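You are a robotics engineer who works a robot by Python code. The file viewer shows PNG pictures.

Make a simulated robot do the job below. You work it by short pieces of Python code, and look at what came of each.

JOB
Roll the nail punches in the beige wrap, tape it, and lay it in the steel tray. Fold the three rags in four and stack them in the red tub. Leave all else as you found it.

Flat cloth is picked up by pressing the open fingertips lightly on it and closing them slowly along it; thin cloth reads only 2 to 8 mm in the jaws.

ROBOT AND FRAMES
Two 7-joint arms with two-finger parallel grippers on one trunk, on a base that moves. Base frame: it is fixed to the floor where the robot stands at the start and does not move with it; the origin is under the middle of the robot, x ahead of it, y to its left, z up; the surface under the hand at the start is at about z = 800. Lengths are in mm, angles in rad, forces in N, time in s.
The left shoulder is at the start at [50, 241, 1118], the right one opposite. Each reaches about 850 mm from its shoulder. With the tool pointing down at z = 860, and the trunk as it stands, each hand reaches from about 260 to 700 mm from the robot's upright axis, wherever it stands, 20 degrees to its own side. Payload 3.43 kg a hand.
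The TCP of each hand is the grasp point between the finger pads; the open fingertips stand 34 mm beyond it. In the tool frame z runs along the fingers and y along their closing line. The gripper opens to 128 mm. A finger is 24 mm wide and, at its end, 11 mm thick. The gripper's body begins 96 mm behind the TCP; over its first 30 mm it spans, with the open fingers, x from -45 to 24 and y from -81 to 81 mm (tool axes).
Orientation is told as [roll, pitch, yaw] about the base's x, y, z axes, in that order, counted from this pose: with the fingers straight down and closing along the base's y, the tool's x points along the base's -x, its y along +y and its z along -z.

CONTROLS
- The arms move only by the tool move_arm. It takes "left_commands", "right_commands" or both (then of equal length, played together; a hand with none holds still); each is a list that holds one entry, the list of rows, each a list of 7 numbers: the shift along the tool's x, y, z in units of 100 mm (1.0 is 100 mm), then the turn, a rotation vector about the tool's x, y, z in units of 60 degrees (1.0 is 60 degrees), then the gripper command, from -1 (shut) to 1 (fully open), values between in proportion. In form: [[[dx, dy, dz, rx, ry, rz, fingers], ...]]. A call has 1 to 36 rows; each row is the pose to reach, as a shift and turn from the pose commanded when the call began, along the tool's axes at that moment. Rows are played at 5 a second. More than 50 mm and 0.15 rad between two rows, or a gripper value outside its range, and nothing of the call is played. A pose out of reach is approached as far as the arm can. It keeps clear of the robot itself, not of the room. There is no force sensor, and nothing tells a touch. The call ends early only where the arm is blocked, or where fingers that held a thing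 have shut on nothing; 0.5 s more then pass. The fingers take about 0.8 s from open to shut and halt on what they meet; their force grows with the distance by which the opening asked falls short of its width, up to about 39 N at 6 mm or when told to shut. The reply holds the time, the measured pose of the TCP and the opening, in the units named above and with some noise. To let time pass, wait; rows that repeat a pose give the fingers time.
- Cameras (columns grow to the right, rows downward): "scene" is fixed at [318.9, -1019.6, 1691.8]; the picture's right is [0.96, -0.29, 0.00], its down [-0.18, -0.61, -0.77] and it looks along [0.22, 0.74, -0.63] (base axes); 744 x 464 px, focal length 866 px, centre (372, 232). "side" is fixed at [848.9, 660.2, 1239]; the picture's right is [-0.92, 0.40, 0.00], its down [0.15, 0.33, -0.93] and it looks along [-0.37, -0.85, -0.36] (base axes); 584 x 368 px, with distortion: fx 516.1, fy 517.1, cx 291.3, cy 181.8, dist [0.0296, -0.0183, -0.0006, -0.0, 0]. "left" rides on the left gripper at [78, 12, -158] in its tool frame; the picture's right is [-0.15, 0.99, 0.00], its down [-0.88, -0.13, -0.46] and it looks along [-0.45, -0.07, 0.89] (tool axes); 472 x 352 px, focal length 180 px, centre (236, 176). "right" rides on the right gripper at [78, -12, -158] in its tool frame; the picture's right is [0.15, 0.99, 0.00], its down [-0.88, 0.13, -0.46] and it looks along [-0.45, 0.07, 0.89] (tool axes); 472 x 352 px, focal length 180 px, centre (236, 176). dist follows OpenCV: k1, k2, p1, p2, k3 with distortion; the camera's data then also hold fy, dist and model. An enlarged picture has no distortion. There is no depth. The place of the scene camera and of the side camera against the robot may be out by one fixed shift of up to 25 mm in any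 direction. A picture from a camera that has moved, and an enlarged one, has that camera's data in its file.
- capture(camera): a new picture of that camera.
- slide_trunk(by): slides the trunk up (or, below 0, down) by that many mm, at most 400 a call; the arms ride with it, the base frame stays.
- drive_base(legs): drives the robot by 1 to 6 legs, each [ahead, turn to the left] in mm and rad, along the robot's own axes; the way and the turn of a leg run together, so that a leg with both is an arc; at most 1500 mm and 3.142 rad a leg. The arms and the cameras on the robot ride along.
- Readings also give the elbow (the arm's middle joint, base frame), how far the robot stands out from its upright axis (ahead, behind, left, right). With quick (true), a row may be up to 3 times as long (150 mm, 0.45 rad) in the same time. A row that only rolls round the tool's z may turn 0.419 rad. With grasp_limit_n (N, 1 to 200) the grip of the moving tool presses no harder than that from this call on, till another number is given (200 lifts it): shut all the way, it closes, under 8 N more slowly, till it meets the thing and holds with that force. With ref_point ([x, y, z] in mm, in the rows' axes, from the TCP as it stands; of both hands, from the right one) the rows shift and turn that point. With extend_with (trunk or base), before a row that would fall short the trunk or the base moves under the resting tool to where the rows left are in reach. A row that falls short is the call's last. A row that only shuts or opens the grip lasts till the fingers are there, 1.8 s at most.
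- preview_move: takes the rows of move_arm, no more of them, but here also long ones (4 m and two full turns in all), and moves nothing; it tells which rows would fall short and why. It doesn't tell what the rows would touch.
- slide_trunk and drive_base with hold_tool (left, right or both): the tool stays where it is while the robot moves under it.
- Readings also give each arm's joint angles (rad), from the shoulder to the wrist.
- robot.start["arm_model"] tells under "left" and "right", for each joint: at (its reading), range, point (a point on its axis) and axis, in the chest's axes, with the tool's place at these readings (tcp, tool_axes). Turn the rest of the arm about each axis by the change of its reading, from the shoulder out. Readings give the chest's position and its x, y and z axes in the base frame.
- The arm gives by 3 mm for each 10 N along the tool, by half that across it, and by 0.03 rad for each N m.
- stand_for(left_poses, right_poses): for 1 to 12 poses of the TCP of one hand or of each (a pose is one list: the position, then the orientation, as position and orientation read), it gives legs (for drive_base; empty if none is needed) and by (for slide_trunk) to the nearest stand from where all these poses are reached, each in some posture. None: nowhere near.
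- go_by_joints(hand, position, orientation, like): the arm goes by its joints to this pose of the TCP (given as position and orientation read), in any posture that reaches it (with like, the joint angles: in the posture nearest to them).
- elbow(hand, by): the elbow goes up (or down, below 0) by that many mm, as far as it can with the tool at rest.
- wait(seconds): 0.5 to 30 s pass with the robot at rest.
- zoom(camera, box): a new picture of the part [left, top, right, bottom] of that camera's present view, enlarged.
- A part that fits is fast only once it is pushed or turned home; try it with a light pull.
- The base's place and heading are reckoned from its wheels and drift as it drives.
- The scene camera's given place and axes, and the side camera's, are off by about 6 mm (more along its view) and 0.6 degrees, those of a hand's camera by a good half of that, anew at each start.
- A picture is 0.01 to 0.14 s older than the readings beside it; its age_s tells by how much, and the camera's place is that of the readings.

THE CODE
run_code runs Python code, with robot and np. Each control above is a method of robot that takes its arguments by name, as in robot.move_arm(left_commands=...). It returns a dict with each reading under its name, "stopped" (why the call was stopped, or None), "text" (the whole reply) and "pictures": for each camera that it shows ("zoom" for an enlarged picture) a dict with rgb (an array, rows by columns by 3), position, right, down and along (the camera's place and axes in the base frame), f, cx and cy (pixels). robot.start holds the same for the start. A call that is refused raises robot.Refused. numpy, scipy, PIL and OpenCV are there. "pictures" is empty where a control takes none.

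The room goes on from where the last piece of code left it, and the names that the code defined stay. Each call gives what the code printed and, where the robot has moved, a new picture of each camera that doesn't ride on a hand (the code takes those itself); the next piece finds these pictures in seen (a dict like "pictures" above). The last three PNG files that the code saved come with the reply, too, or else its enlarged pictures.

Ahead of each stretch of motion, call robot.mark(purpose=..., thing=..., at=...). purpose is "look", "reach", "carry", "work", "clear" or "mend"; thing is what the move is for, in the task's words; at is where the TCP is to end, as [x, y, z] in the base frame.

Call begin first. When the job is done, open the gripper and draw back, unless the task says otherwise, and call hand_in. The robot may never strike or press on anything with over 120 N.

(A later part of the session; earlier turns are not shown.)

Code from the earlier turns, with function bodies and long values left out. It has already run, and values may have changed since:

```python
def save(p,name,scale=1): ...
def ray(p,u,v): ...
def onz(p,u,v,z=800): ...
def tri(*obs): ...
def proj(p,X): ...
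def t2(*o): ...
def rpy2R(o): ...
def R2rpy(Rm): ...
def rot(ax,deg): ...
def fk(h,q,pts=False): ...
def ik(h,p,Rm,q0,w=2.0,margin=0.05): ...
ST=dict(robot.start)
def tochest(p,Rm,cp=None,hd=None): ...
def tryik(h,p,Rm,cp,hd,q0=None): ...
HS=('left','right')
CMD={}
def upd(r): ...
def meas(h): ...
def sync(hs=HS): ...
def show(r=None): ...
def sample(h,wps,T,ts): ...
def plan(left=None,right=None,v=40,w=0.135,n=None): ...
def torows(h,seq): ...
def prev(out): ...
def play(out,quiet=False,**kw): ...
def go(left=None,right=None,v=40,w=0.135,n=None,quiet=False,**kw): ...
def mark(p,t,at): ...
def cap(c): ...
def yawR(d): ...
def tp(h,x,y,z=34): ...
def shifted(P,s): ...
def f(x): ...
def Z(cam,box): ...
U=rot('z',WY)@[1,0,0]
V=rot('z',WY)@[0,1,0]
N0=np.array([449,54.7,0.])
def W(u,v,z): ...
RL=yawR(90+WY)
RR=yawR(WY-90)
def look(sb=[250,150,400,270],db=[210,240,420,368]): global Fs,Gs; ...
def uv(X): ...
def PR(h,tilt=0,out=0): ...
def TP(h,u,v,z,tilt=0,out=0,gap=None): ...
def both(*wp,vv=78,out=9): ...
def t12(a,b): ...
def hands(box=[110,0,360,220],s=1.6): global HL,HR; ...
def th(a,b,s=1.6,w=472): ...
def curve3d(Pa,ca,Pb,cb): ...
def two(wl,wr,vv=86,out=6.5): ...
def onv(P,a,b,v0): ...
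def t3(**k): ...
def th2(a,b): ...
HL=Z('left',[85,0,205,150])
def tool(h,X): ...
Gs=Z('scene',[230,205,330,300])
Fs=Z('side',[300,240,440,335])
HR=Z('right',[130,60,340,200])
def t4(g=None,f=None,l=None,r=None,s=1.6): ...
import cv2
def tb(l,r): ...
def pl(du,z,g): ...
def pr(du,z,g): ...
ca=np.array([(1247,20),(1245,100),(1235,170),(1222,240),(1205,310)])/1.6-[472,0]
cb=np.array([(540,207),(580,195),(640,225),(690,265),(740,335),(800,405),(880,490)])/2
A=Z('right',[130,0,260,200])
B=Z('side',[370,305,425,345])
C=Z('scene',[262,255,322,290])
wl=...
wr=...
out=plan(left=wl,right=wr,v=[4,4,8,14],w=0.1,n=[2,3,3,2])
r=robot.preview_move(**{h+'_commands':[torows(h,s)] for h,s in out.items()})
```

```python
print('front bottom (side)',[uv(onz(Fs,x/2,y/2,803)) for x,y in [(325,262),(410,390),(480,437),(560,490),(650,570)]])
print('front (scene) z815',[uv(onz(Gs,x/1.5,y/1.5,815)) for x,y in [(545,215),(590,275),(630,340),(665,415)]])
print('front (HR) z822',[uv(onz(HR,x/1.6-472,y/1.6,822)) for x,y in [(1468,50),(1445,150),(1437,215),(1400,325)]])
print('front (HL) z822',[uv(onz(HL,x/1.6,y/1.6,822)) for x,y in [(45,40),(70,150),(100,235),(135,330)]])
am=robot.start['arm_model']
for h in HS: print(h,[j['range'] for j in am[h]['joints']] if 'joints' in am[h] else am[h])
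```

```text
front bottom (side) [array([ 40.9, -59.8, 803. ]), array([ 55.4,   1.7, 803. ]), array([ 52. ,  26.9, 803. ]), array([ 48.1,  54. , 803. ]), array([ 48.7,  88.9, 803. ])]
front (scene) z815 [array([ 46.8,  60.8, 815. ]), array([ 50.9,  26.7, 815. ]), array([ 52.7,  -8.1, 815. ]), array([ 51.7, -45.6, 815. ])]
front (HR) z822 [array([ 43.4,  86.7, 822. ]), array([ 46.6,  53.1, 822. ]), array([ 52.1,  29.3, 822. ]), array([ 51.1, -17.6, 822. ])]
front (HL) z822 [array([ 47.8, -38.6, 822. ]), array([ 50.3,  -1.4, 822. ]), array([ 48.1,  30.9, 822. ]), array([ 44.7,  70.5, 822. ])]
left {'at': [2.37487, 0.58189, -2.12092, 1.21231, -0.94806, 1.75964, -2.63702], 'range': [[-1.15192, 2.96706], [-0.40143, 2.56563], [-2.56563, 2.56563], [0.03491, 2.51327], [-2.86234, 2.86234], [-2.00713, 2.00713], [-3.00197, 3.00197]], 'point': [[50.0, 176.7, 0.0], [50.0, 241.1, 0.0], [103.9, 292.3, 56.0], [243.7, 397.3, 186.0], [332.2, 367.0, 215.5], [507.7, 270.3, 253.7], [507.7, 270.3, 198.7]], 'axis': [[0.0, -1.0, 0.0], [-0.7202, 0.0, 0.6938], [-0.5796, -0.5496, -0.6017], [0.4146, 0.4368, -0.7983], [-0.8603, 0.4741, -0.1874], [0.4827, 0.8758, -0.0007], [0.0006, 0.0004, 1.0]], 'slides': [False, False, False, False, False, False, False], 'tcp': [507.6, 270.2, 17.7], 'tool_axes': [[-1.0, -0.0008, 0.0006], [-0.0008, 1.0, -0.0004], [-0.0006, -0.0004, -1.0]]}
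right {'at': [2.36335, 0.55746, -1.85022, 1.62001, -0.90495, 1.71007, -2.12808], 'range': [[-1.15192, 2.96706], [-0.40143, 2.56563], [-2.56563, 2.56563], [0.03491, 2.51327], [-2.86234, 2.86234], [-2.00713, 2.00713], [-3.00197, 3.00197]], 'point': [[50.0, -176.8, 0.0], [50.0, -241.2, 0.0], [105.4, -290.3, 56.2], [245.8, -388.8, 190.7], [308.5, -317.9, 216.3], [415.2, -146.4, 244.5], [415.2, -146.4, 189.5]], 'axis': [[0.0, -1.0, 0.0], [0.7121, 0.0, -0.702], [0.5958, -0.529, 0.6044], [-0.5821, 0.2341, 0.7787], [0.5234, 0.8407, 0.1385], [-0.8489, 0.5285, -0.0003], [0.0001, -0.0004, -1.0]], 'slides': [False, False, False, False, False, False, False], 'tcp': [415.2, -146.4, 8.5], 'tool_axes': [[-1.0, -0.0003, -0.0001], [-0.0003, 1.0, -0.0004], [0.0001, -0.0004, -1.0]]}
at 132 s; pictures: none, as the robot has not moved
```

```python
Zv=np.array([0,0,1.])
LAM=20
def RA(t): # t 0..1 yaw then tilt blended
    return rot(Zv,-90*t[0])@rot(V,90*t[1])@RR
def RB(yaw,tilt): # final: RL leaned out; yaw 90 & tilt -90 = handover
    return rot(Zv,yaw)@rot(V,tilt)@rot(U,-LAM)@RL
print(RA((1,1)).round(2)); print(RB(90,-90).round(2))
HC=W(25,10,965)  # roll axis point at A's grip in handover
gA=W(33,17,815.5)
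dA=12.5  # tips beyond roll axis
def poseA(c,Rm,g=None): return (c+(dA-34)*Rm[:,2],Rm,g)
pathA=[TP('right',10,-20,865,0,3,64),TP('right',30,17,850,0,0,64),TP('right',30,17,803,0,0,64),poseA(gA+[0,0,60],RR),poseA(W(30,12,930),RA((.45,.3))),poseA(HC,RA((1,1)))]
cB=HC-34*U
dB=8
def poseB(c,Rm,g=None,back=0): return (c+(dB-34-back)*Rm[:,2],Rm,g)
pathB=[TP('left',-50,190,880,0,25,50),poseB(cB+[0,0,-5],RB(45,-45),80,110),poseB(cB,RB(90,-90),80,90),poseB(cB,RB(90,-90),80),poseB(W(10,30,930),RB(45,-45)),poseB(W(30,30,815),RB(0,0))]
for h,pp in (('right',pathA),('left',pathB)):
    o=plan(**{h:pp});prev(o)
    q=np.array(ST[h+'_joint angles'])
    for i,(p,Rm,g) in enumerate(o[h]):
        q,e,eo,el=tryik(h,p,Rm,np.array(ST['chest position']),np.degrees(0.0768),q)
        if i%4==3 or i==len(o[h])-1: print(i,q,e,eo,el)
```

```text
[[ 1.   -0.   -0.09]
 [ 0.09 -0.    1.  ]
 [-0.   -1.   -0.  ]]
[[ 0.97 -0.    0.26]
 [-0.26 -0.    0.97]
 [ 0.   -1.   -0.  ]]
27 rows: every row is in reach
3 [ 2.04  0.09 -2.01  1.79 -1.15  1.1  -0.09] 0.0 0.0 [ 330. -251. 1252.]
7 [ 1.98  0.   -2.05  1.7  -1.18  1.08 -0.09] 0.0 0.0 [ 338. -225. 1233.]
11 [ 2.    0.12 -1.95  1.59 -0.92  1.23 -0.03] 0.0 0.0 [ 335. -260. 1241.]
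15 [ 1.95  0.26 -1.93  1.55 -0.71  1.22  0.16] 0.0 0.0 [ 336. -302. 1223.]
19 [ 1.77  0.57 -1.86  1.73 -0.58  0.95  0.13] 0.0 0.0 [ 317. -393. 1167.]
23 [ 1.46  0.83 -1.72  1.91 -0.38  0.67 -0.04] 0.0 0.0 [ 273. -456. 1091.]
26 [ 1.04  0.93 -1.47  2.02 -0.14  0.5  -0.32] 0.0 0.0 [ 225. -478. 1019.]
42 rows: left hand would fall short: row 4, 5, 6, 7, 8, 9, 10, 11, 12, 13, 14, 15, 16, 17, 18, 19, 20, 21, 22, 23, 24, 25, 26, 27, 28, 29, 30, 31, 32 (row 4: joint 4 at its end (1 is at the shoulder); short by 22.0 mm and 0.122 rad; another posture of the arm reaches the last pose; with extend_with the robot looks for a place from which the rows are in reach)
3 [ 2.22  1.49 -2.12  2.46 -1.29  1.22 -0.56] 6.0 0.035 [  90.  549. 1135.]
7 [ 2.7   0.46 -1.92  2.46 -1.09  1.1   0.57] 30.2 0.172 [ 179.  363. 1373.]
11 [ 2.92 -0.19 -1.58  2.21 -1.03  1.36  1.26] 0.0 0.0 [ 117.  162. 1411.]
15 [ 2.29 -0.35 -1.6   1.93 -1.25  1.96  1.39] 45.8 0.256 [ 263.  116. 1306.]
19 [ 2.14 -0.35 -1.81  1.76 -1.26  1.96  1.41] 91.2 0.603 [ 292.  116. 1268.]
23 [ 2.16 -0.35 -2.03  1.78 -1.23  1.96  1.42] 65.9 0.486 [ 291.  118. 1270.]
27 [ 2.11 -0.35 -1.95  1.92 -1.43  1.96  1.42] 20.5 0.146 [ 298.  117. 1259.]
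31 [ 2.09 -0.18 -1.87  2.24 -1.68  1.81  1.47] 0.0 0.0 [ 314.  166. 1264.]
35 [ 2.04  0.27 -1.88  2.44 -1.9   1.44  1.07] 0.0 0.0 [ 324.  305. 1250.]
39 [ 1.88  0.62 -1.98  2.28 -1.78  1.    0.29] 0.0 0.0 [ 302.  408. 1191.]
41 [ 1.74  0.68 -1.96  2.08 -1.52  0.92 -0.21] 0.0 0.0 [ 301.  421. 1153.]
at 132 s; pictures: scene, side
```

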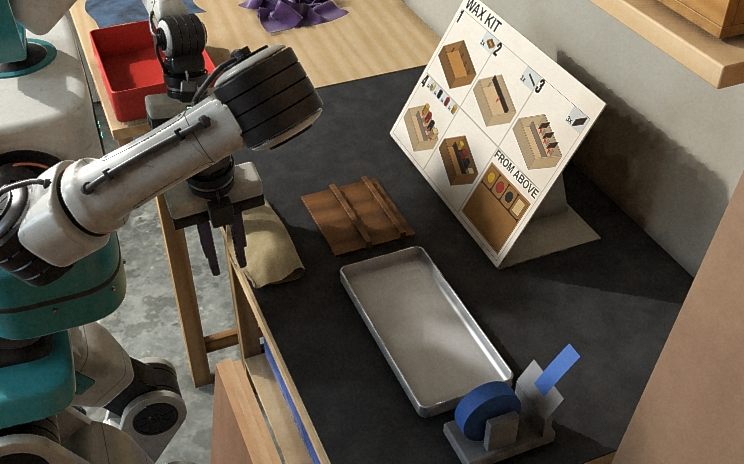

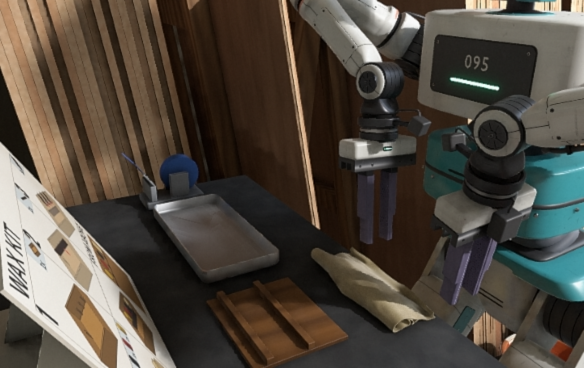

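```python
print(RB(90,90).round(2))
pathB=[TP('left',-40,190,880,10,22,50),poseB(cB+[0,0,-5],RB(50,50),80,110),poseB(cB,RB(90,90),80,90),poseB(cB,RB(90,90),80),poseB(W(10,30,930),RB(45,45)),poseB(W(30,30,815),RB(0,0))]
for h,pp in (('left',pathB),):
    o=plan(**{h:pp});prev(o)
    q=np.array(ST[h+'_joint angles'])
    for i,(p,Rm,g) in enumerate(o[h]):
        q,e,eo,el=tryik(h,p,Rm,np.array(ST['chest position']),np.degrees(0.0768),q)
        if i%4==3 or i==len(o[h])-1: print(i,q,e,eo,el,p.round())
```

```text
[[ 0.9  -0.    0.43]
 [ 0.43 -0.   -0.9 ]
 [ 0.    1.   -0.  ]]
41 rows: every row is in reach
3 [ 2.12  1.28 -2.12  2.17 -1.    1.29 -0.66] 0.0 0.0 [ 146.  533. 1165.] [403. 251. 927.]
7 [ 2.15  1.14 -2.06  1.99 -0.66  1.28 -0.33] 0.0 0.0 [ 176.  516. 1190.] [ 438.  206. 1002.]
11 [ 2.17  1.14 -2.07  1.96 -0.46  1.14  0.02] 0.0 0.0 [ 176.  515. 1192.] [ 457.  171. 1042.]
15 [ 2.01  1.52 -2.18  2.26 -0.38  0.78 -0.09] 0.0 0.0 [  83.  550. 1121.] [ 423.  170. 1004.]
19 [ 1.83  1.76 -2.52  2.42  0.15  0.56 -0.82] 0.0 0.0 [  10.  548. 1091.] [390. 169. 965.]
23 [ 1.72  1.24 -2.35  2.39  0.98  0.39 -1.52] 0.0 0.0 [ 164.  530. 1121.] [434.  88. 965.]
27 [ 2.14  1.02 -2.52  2.19  0.14  0.51 -0.64] 0.0 0.0 [ 204.  499. 1197.] [450.  97. 959.]
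31 [ 2.27  0.72 -2.52  2.   -0.14  0.75 -0.43] 0.0 0.0 [ 245.  436. 1261.] [460. 104. 947.]
35 [ 2.28  0.57 -2.5   2.   -0.37  0.68 -0.61] 0.0 0.0 [ 264.  397. 1280.] [469. 103. 915.]
39 [ 2.23  0.4  -2.52  2.06 -0.8   0.46 -0.58] 0.0 0.0 [ 290.  351. 1282.] [475.  98. 856.]
40 [ 2.2   0.36 -2.52  2.08 -1.02  0.41 -0.46] 0.0 0.0 [ 298.  339. 1278.] [475.  96. 839.]
at 132 s; pictures: scene, side
```

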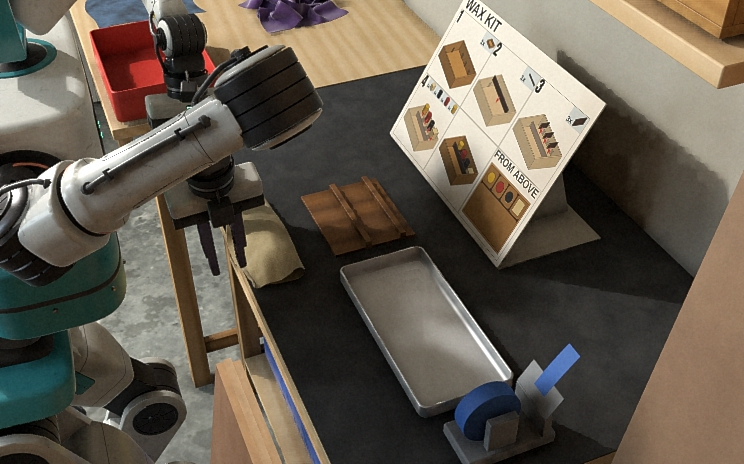

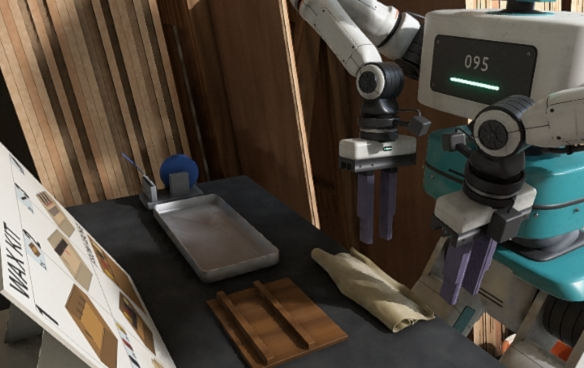

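```python
Lc=cap('left');Rc=cap('right');save(np.hstack([Lc['rgb'],Rc['rgb']]),'a.png',1.6)
S=Z('scene',[0,0,744,464]);
for z in (600,700,800,900,1000): print(z,onz(S,216,362,z).round(),onz(S,255,364,z).round())
```

```text
600 [353.   9. 600.] [416. -15. 600.]
700 [350. -85. 700.] [ 407. -106.  700.]
800 [ 347. -178.  800.] [ 399. -198.  800.]
900 [ 344. -272.  900.] [ 390. -289.  900.]
1000 [ 341. -365. 1000.] [ 381. -381. 1000.]
at 132 s; pictures: a.png
```

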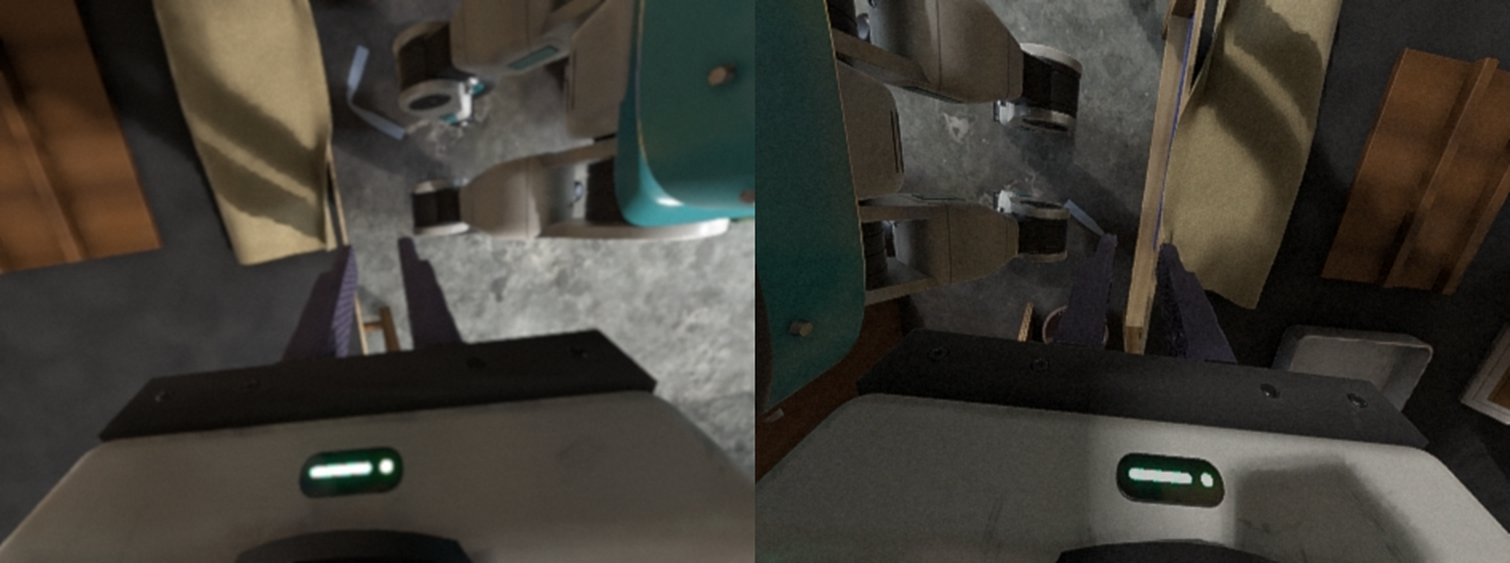

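```python
D=Z('side',[150,0,584,300]);im=cv2.resize(D['rgb'],None,fx=2,fy=2,interpolation=cv2.INTER_CUBIC)
for z in range(900,1500,50):
    for px,c in (((216,362),(255,0,0)),((245,360),(0,255,0))):
        X=onz(S,*px,z);x,y=proj(D,X);cv2.circle(im,(int(2*x),int(2*y)),4,c,-1)
        if c[0]: cv2.putText(im,str(z),(int(2*x)+6,int(2*y)),0,0.5,(255,255,0),1)
save(im,'a.png',1)
save(Z('scene',[150,300,400,464]),'b.png',1.3)
```

```text
at 132 s; pictures: a.png, b.png
```

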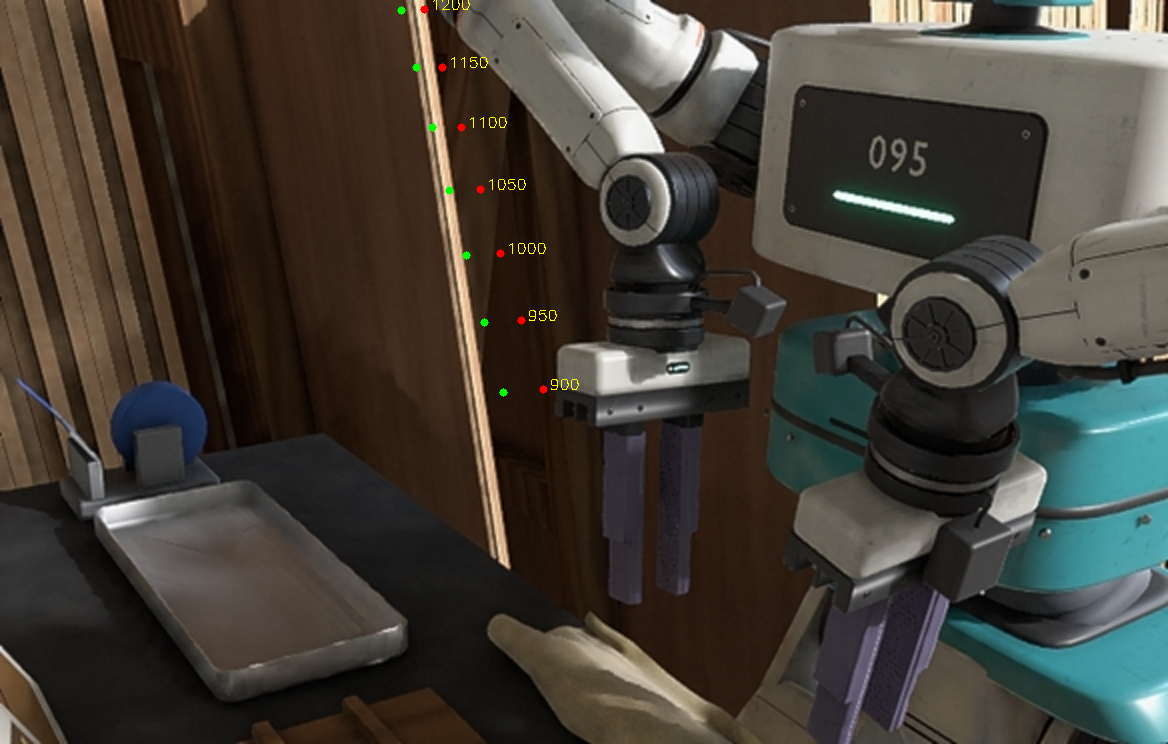

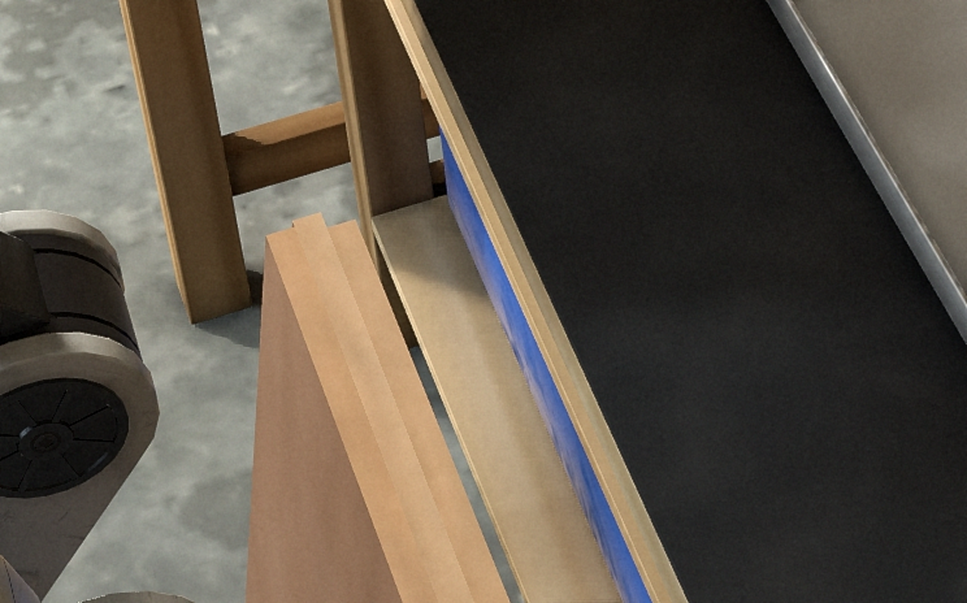

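```python
for px in [(412,0),(445,190),(475,400),(502,565)]:
    o,d=ray(D,px[0]/2,px[1]/2)
    print([ (o+d*(x-o[0])/d[0]).round() for x in (330,345,360)])
D2=Z('side',[230,0,350,80]);save(D2,'a.png',1.5)
print(onz(S,232,360,1200).round(),onz(S,232,360,1250).round(),onz(S,232,360,1300).round())
```

```text
[array([ 330., -595., 1208.]), array([ 345., -559., 1209.]), array([ 360., -523., 1210.])]
[array([ 330., -514., 1033.]), array([ 345., -480., 1039.]), array([ 360., -446., 1045.])]
[array([ 330., -439.,  836.]), array([ 345., -408.,  848.]), array([ 360., -376.,  860.])]
[array([ 330., -373.,  684.]), array([ 345., -343.,  701.]), array([ 360., -313.,  717.])]
[ 347. -554. 1200.] [ 344. -601. 1250.] [ 342. -648. 1300.]
at 132 s; pictures: a.png
```

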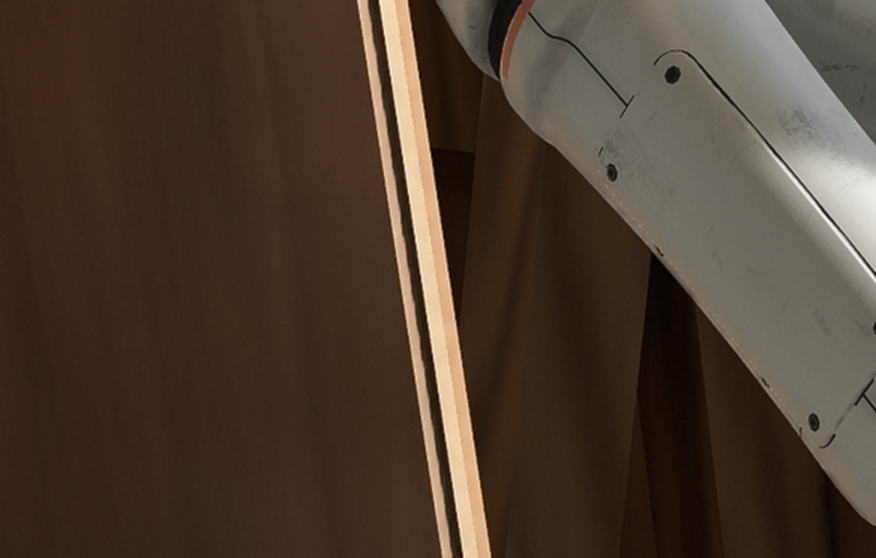

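```python
F0=onz(Rc,1030/1.6-472,305/1.6,0);print('foot',F0.round())
o1,d1=ray(D,412/2,0);_,d2=ray(D,502/2,565/2);n=np.cross(d1,d2);n/=np.linalg.norm(n);print('foot off plane',(F0-o1)@n)
o,d=ray(S,232,360);T=o+d*((o1-o)@n)/(d@n);print('top',T.round())
for z in (900,1000,1100,1200): print((F0+(T-F0)*z/T[2]).round())
```

```text
foot [ 166. -494.    0.]
foot off plane 4.531742312802024
top [ 348. -543. 1188.]
[ 304. -531.  900.]
[ 319. -535. 1000.]
[ 334. -539. 1100.]
[ 350. -544. 1200.]
at 132 s; pictures: none, as the robot has not moved
```

```python
wr=[TP('right',-15,-30,858,0,4,64),TP('right',28,14,848,0,0,64),TP('right',32,17,822,0,0,64),TP('right',32,17,804,0,0,64)]
wl=[TP('left',-52,175,862,8,18,50),TP('left',-35,225,890,14,24,70),TP('left',-25,235,900,18,25,80),TP('left',-20,240,905,20,25,80)]
mark('reach','beige wrap',wr[-1][0]);go(left=wl,right=wr,v=[30,25,14,9])
look([200,170,350,300],[290,230,450,350]);hands([130,0,330,220],1.6)
```

```text
left [416.8 307.1 934. ] [ 21.6  23.3 103.9] gap 80.3 err [ 0.3 -0.1  0. ] [ 0.1 -0.2 -0.3] q [ 2.09  1.27 -2.12  1.93 -0.9   1.49 -0.92]
right [479.9  74.9 837.9] [  0.   -0.2 -84.8] gap 64.4 err [ 0.6  0.4 -0.1] [-0.2 -0.   0. ] q [ 1.94 -0.02 -2.1   1.68 -1.2   1.03 -0.08]
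t 134.6 base [105.3, 7.0, 0.075] chest [106.3, 4.0, 1118.7]
at 135 s; pictures: scene, side, z1.png, z2.png, z3.png
```

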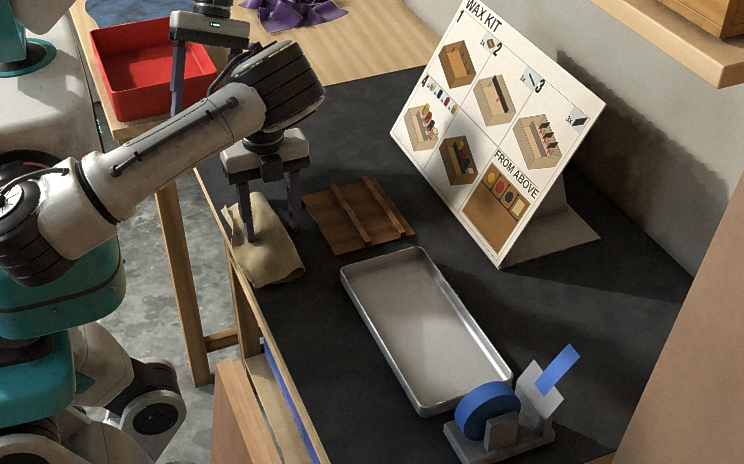

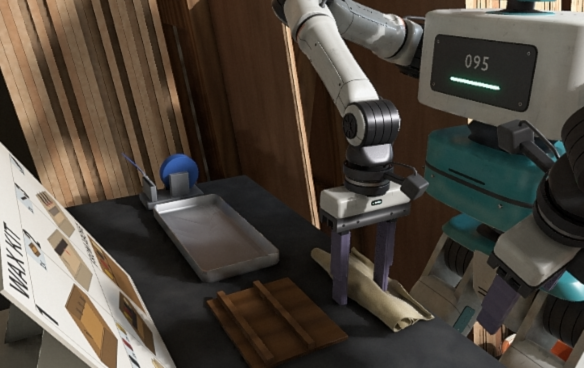

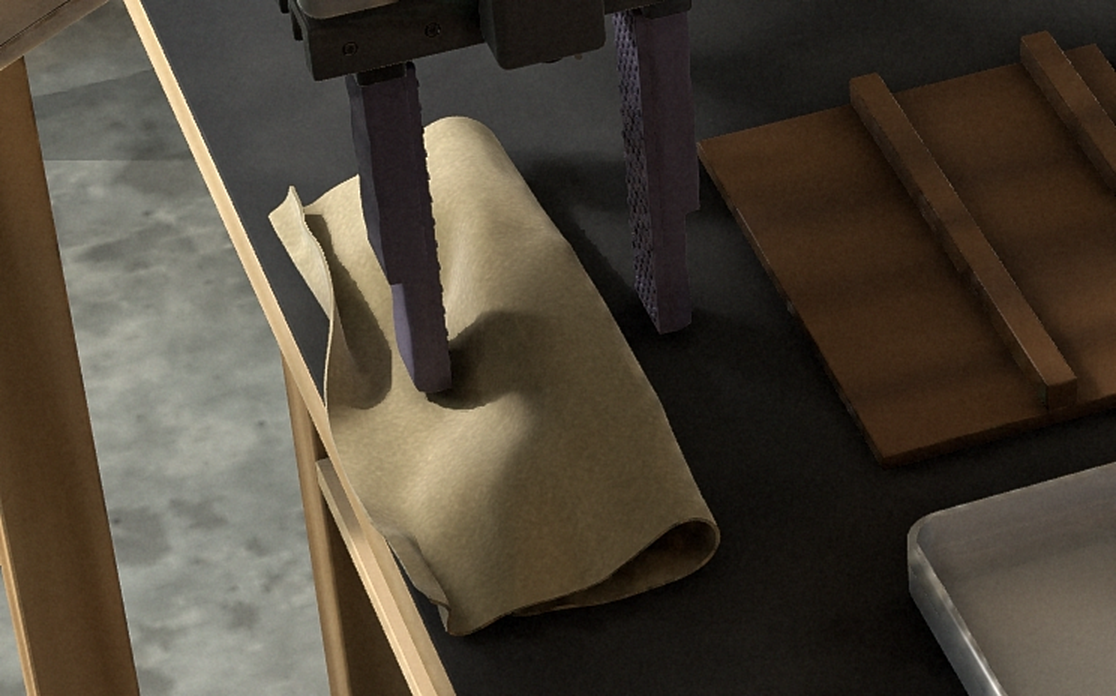

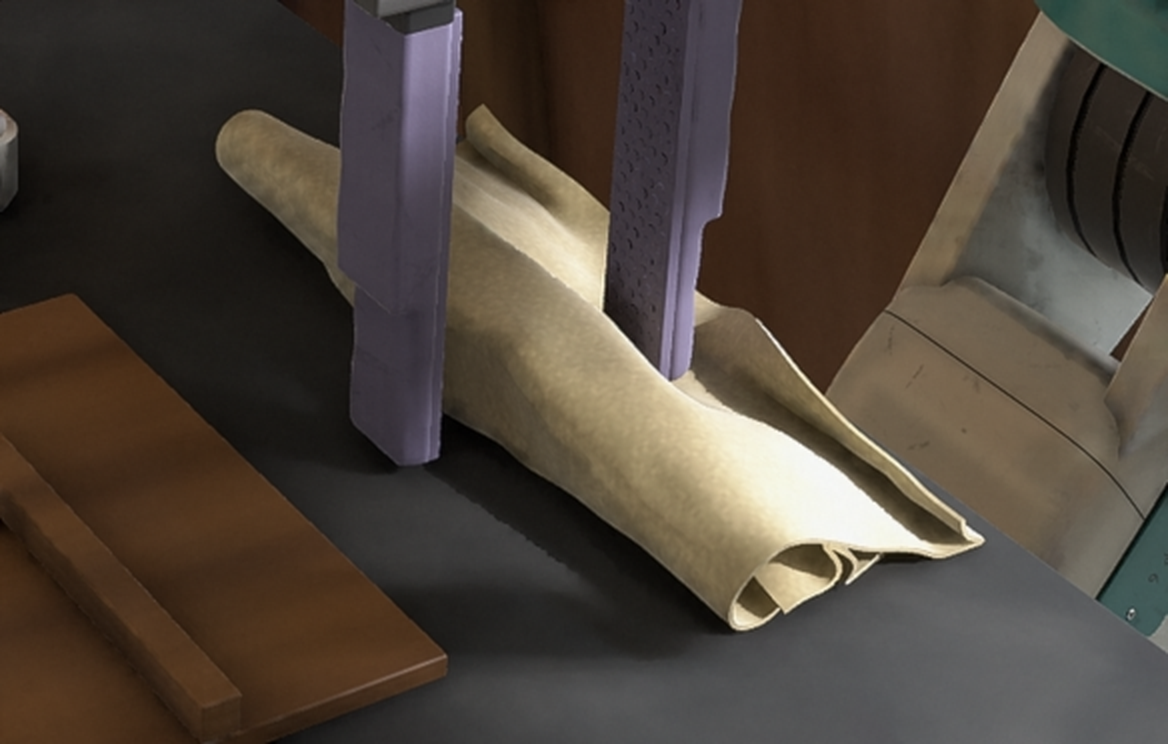

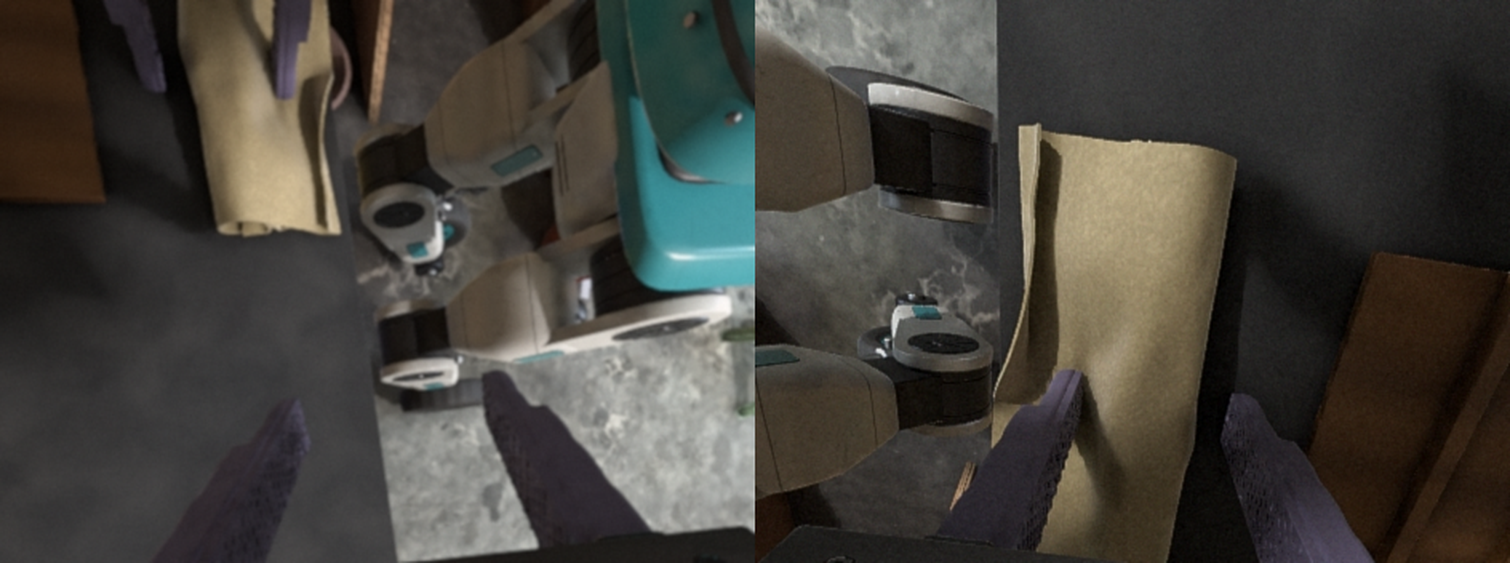

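```python
p,Rm=CMD['right']
go(right=[(p,Rm,44),(p,Rm,0),(p,Rm,0)],n=[2,1,1],grasp_limit_n=20)
look([200,170,350,300],[290,230,450,350]);hands([130,0,330,220],1.6)
```

```text
left [416.7 307.  933.8] [ 21.5  23.3 103.9] gap 80.3 err [ 0.2 -0.2 -0.2] [ 0.2 -0.3 -0.2] q [ 2.09  1.28 -2.12  1.93 -0.9   1.49 -0.92]
right [479.7  74.7 838.6] [  0.    0.1 -84.8] gap 28.8 err [0.4 0.2 0.6] [0.1 0.  0. ] q [ 1.94 -0.02 -2.1   1.69 -1.2   1.03 -0.08]
t 137.0 base [105.3, 7.0, 0.075] chest [106.4, 4.0, 1118.7]
at 137 s; pictures: scene, side, z1.png, z2.png, z3.png
```

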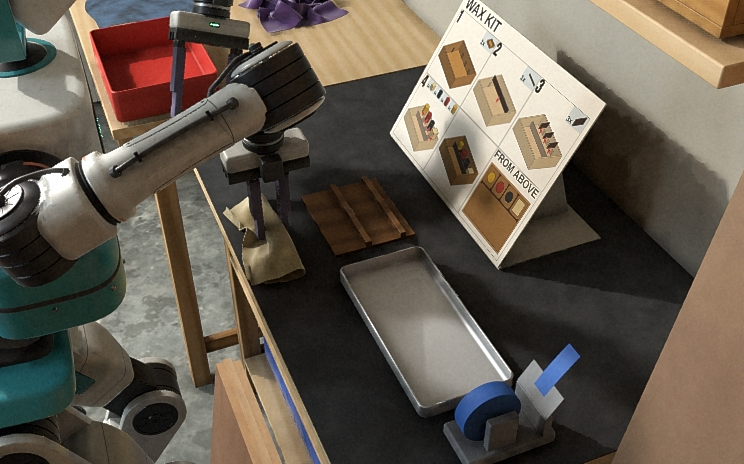

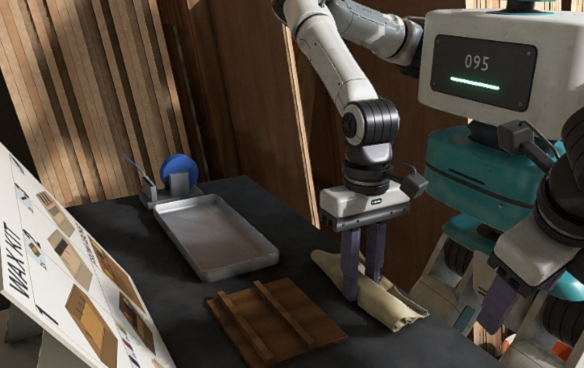

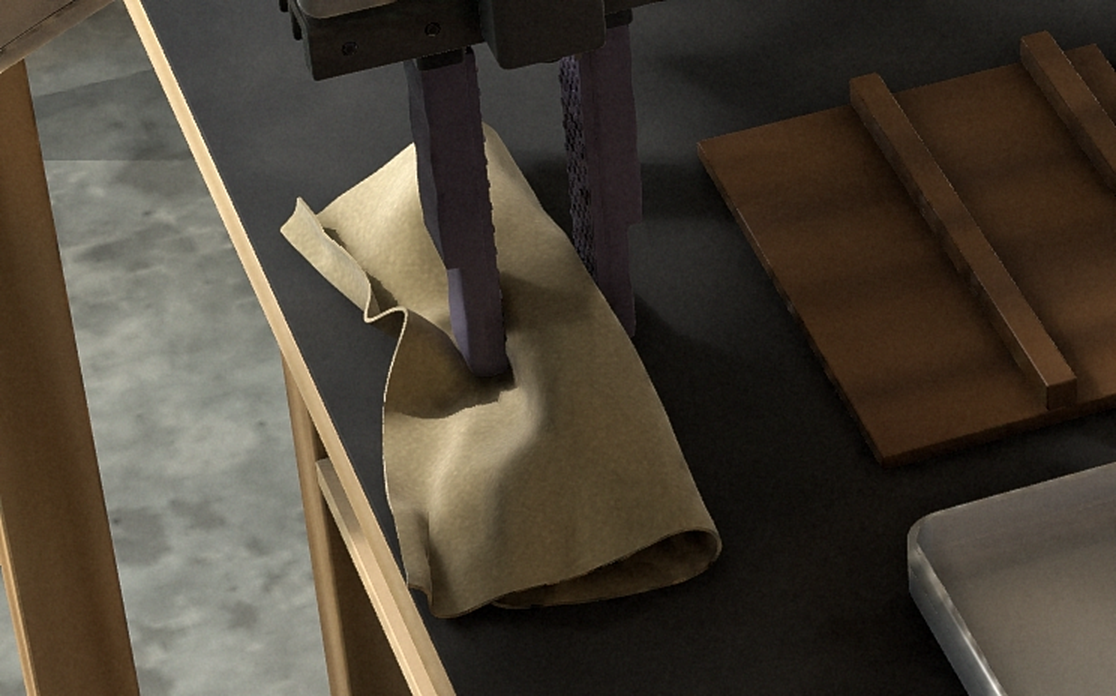

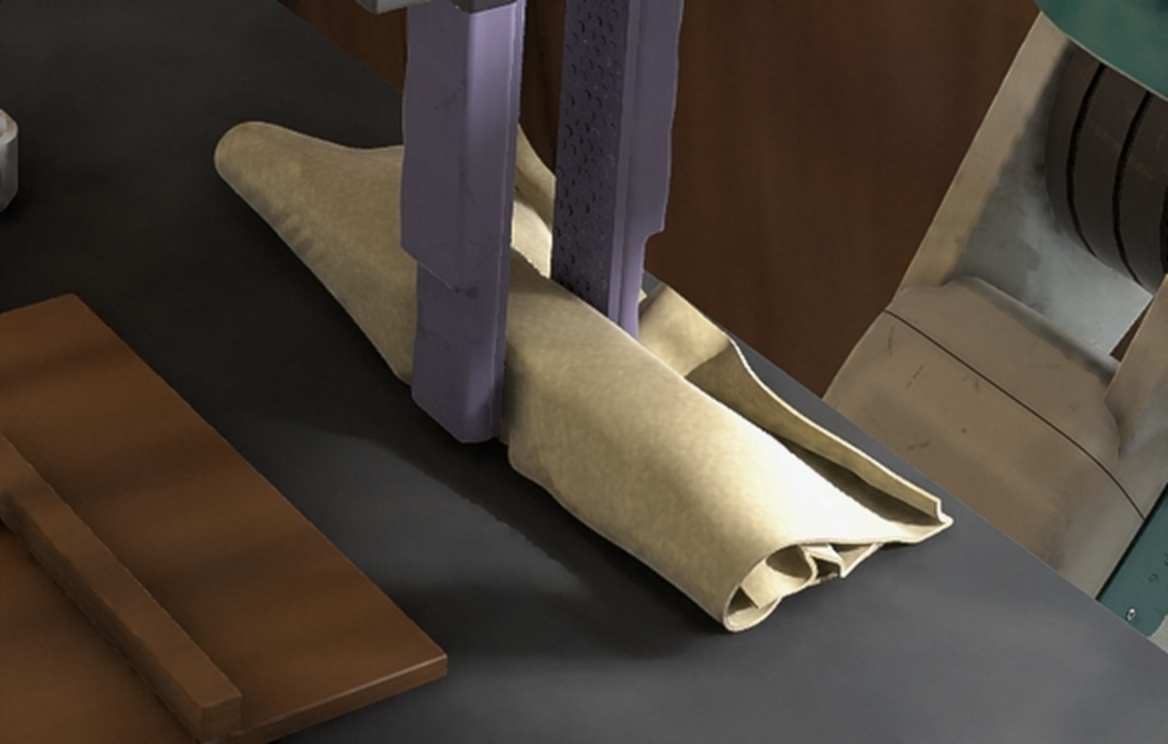

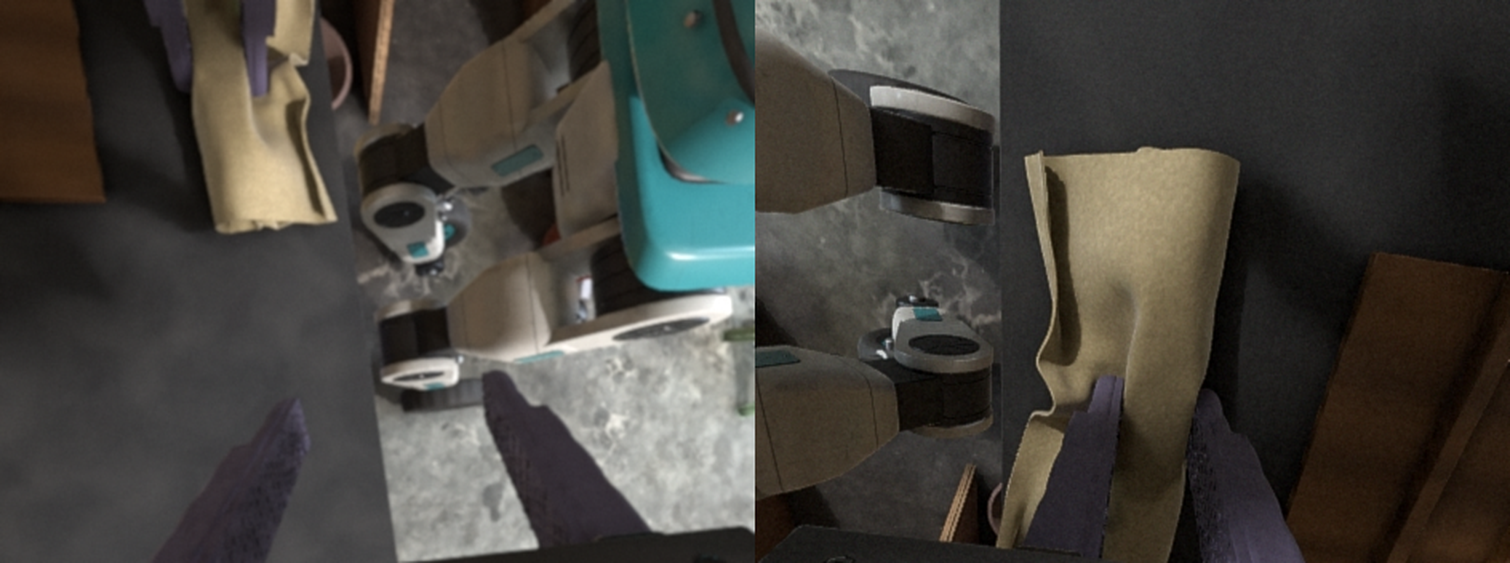

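```python
p,Rm=CMD['right']
mark('work','beige wrap',p+[0,0,60])
go(right=[(p+[0,0,15],Rm,0),(p+[0,0,60],Rm,0)],v=[8,16])
look([200,150,350,290],[290,200,450,350]);hands([130,0,330,220],1.6)
```

```text
left [417.  307.  933.9] [ 21.6  23.3 103.9] gap 80.3 err [ 0.5 -0.2 -0.1] [ 0.1 -0.2 -0.3] q [ 2.1   1.28 -2.12  1.93 -0.9   1.5  -0.92]
right [479.5  74.6 898.2] [ -0.1   0.1 -84.8] gap 28.8 err [0.2 0.1 0.2] [0.1 0.1 0. ] q [ 2.05  0.02 -2.01  1.7  -1.09  1.13 -0.13]
t 138.6 base [105.3, 7.0, 0.075] chest [106.6, 4.0, 1117.1]
at 139 s; pictures: scene, side, z1.png, z2.png, z3.png
```

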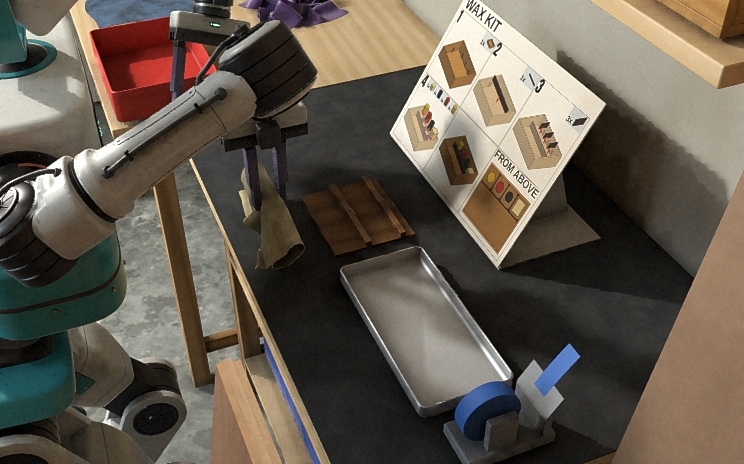

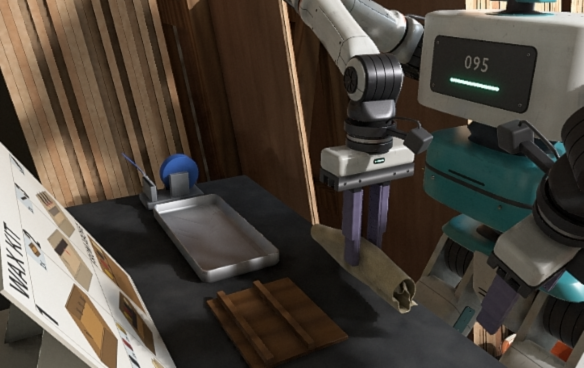

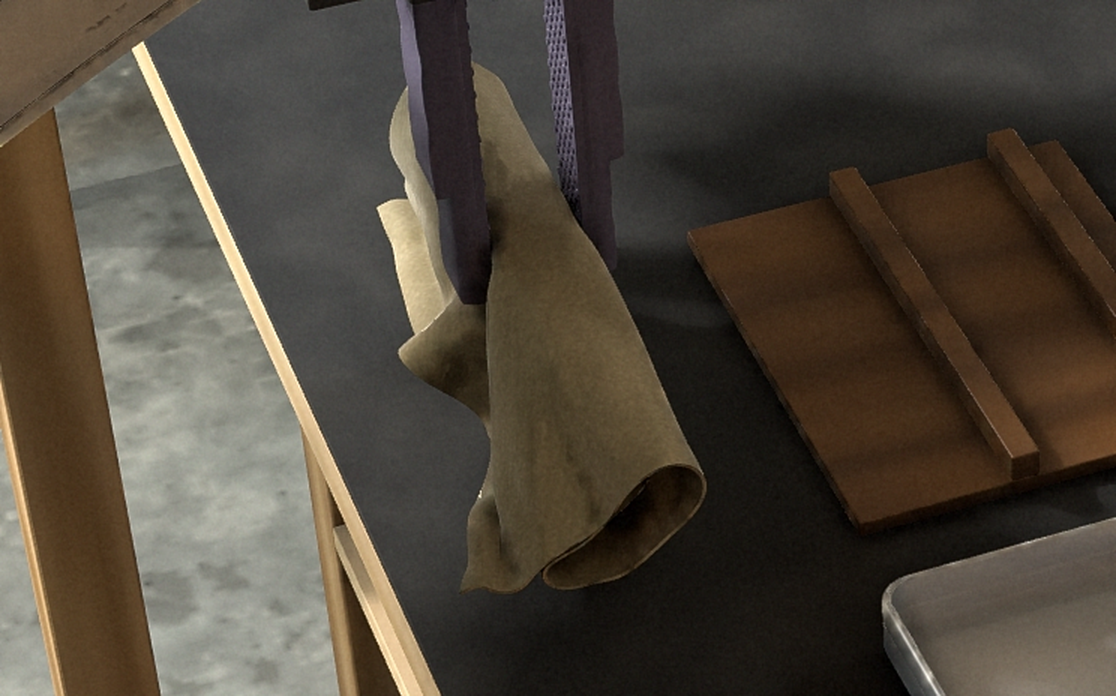

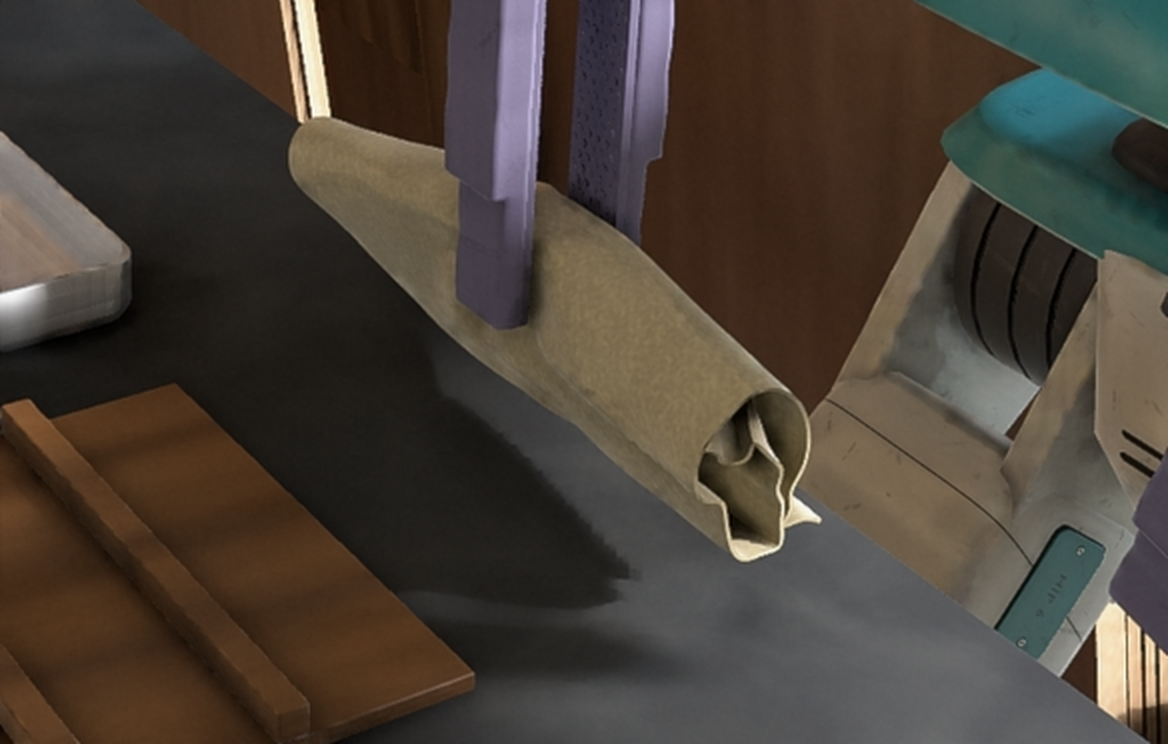

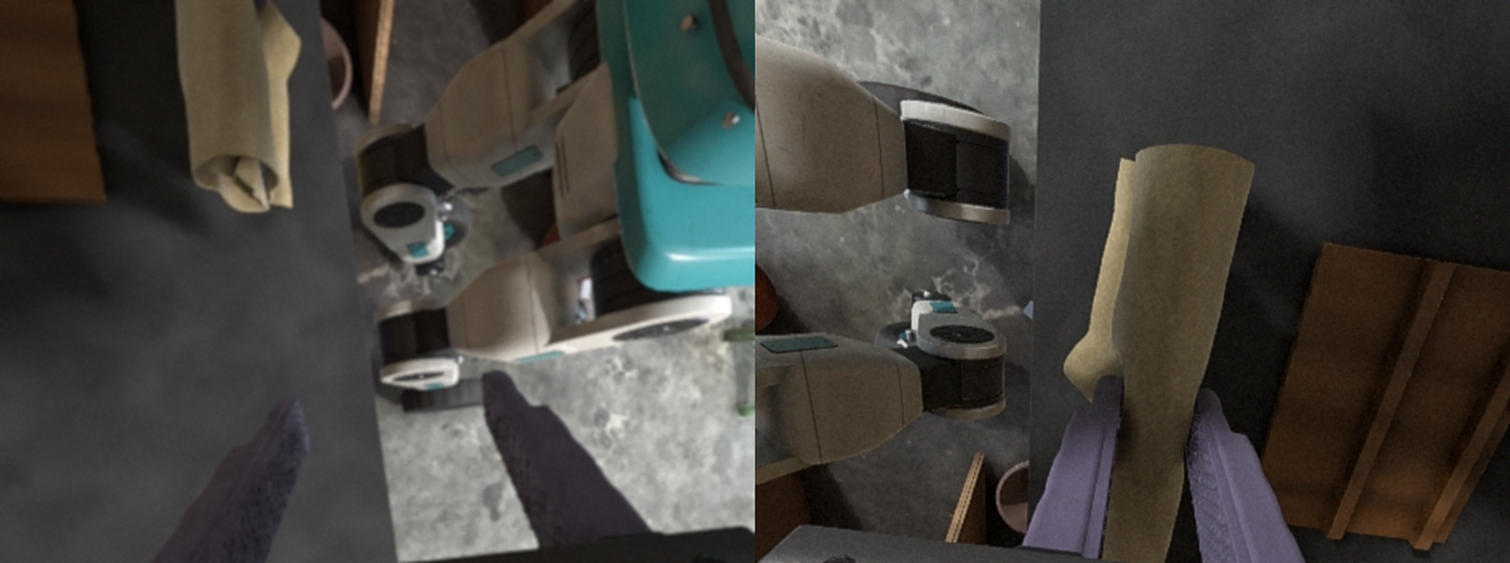

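```python
print('R end: front-most',onv(Gs,704/1.5,480/1.5,-98),'top',onv(Gs,680/1.5,464/1.5,-98),'bottom',onv(Gs,570/1.5,588/1.5,-92),'tail corner',onv(Gs,461/1.5,591/1.5,-85))
print('R end front tri',t4(g=(700,470),f=(300,125)))
print('L end top',t4(f=(765,393),l=(237,155),r=(1195,143)))
print('L end bottom',t4(f=(745,560),l=(250,211)))
print('L tail corner',t4(f=(820,520),l=(291,208),g=(377,208)))
print('tail bulge',t4(g=(400,353),l=(300,40),r=(1065,362)))
for x,y in [(340,220),(400,280),(470,352),(520,390),(570,422),(650,485)]:
    o,d=ray(Fs,x/2,y/2);s=(44-(o-N0)@U)/(d@U);print(uv(o+s*d))
print()
for x,y in [(370,138),(440,148),(550,184),(620,228),(700,310)]:
    o,d=ray(Fs,x/2,y/2);s=(24-(o-N0)@U)/(d@U);print(uv(o+s*d))
save(Z('side',[365,270,425,320]),'a.png',2)
save(Z('left',[170,40,250,120]),'b.png',2)
```

```text
R end: front-most [ 52.1 -98.  858.1] top [ 44.9 -98.  866.7] bottom [  8.8 -92.  823.4] tail corner [-23.6 -85.  827.2]
R end front tri (array([  46.6, -105.9,  870.5]), array([2.2, 2.2]))
L end top (array([ 31.9, 115.8, 882.9]), array([0.9, 1.4, 0.9]))
L end bottom (array([ 26.1, 108.6, 821.7]), array([1.3, 1.3]))
L tail corner (array([  3.2, 111.8, 830.1]), array([0.2, 0.6, 0.7]))
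tail bulge (array([-12.2,  23.5, 837.9]), array([0.8, 2.9, 2.8]))
[ 44.  -79.7 846.5]
[ 44.  -43.1 841.8]
[ 44.   -3.2 836.1]
[ 44.   23.1 836.7]
[ 44.   47.9 839.3]
[ 44.   85.3 839.5]

[ 24.  -93.4 866.2]
[ 24.  -52.1 880.4]
[ 24.    6.3 893.7]
[ 24.   40.4 894.7]
[ 24.   77.6 886.2]
at 139 s; pictures: a.png, b.png
```

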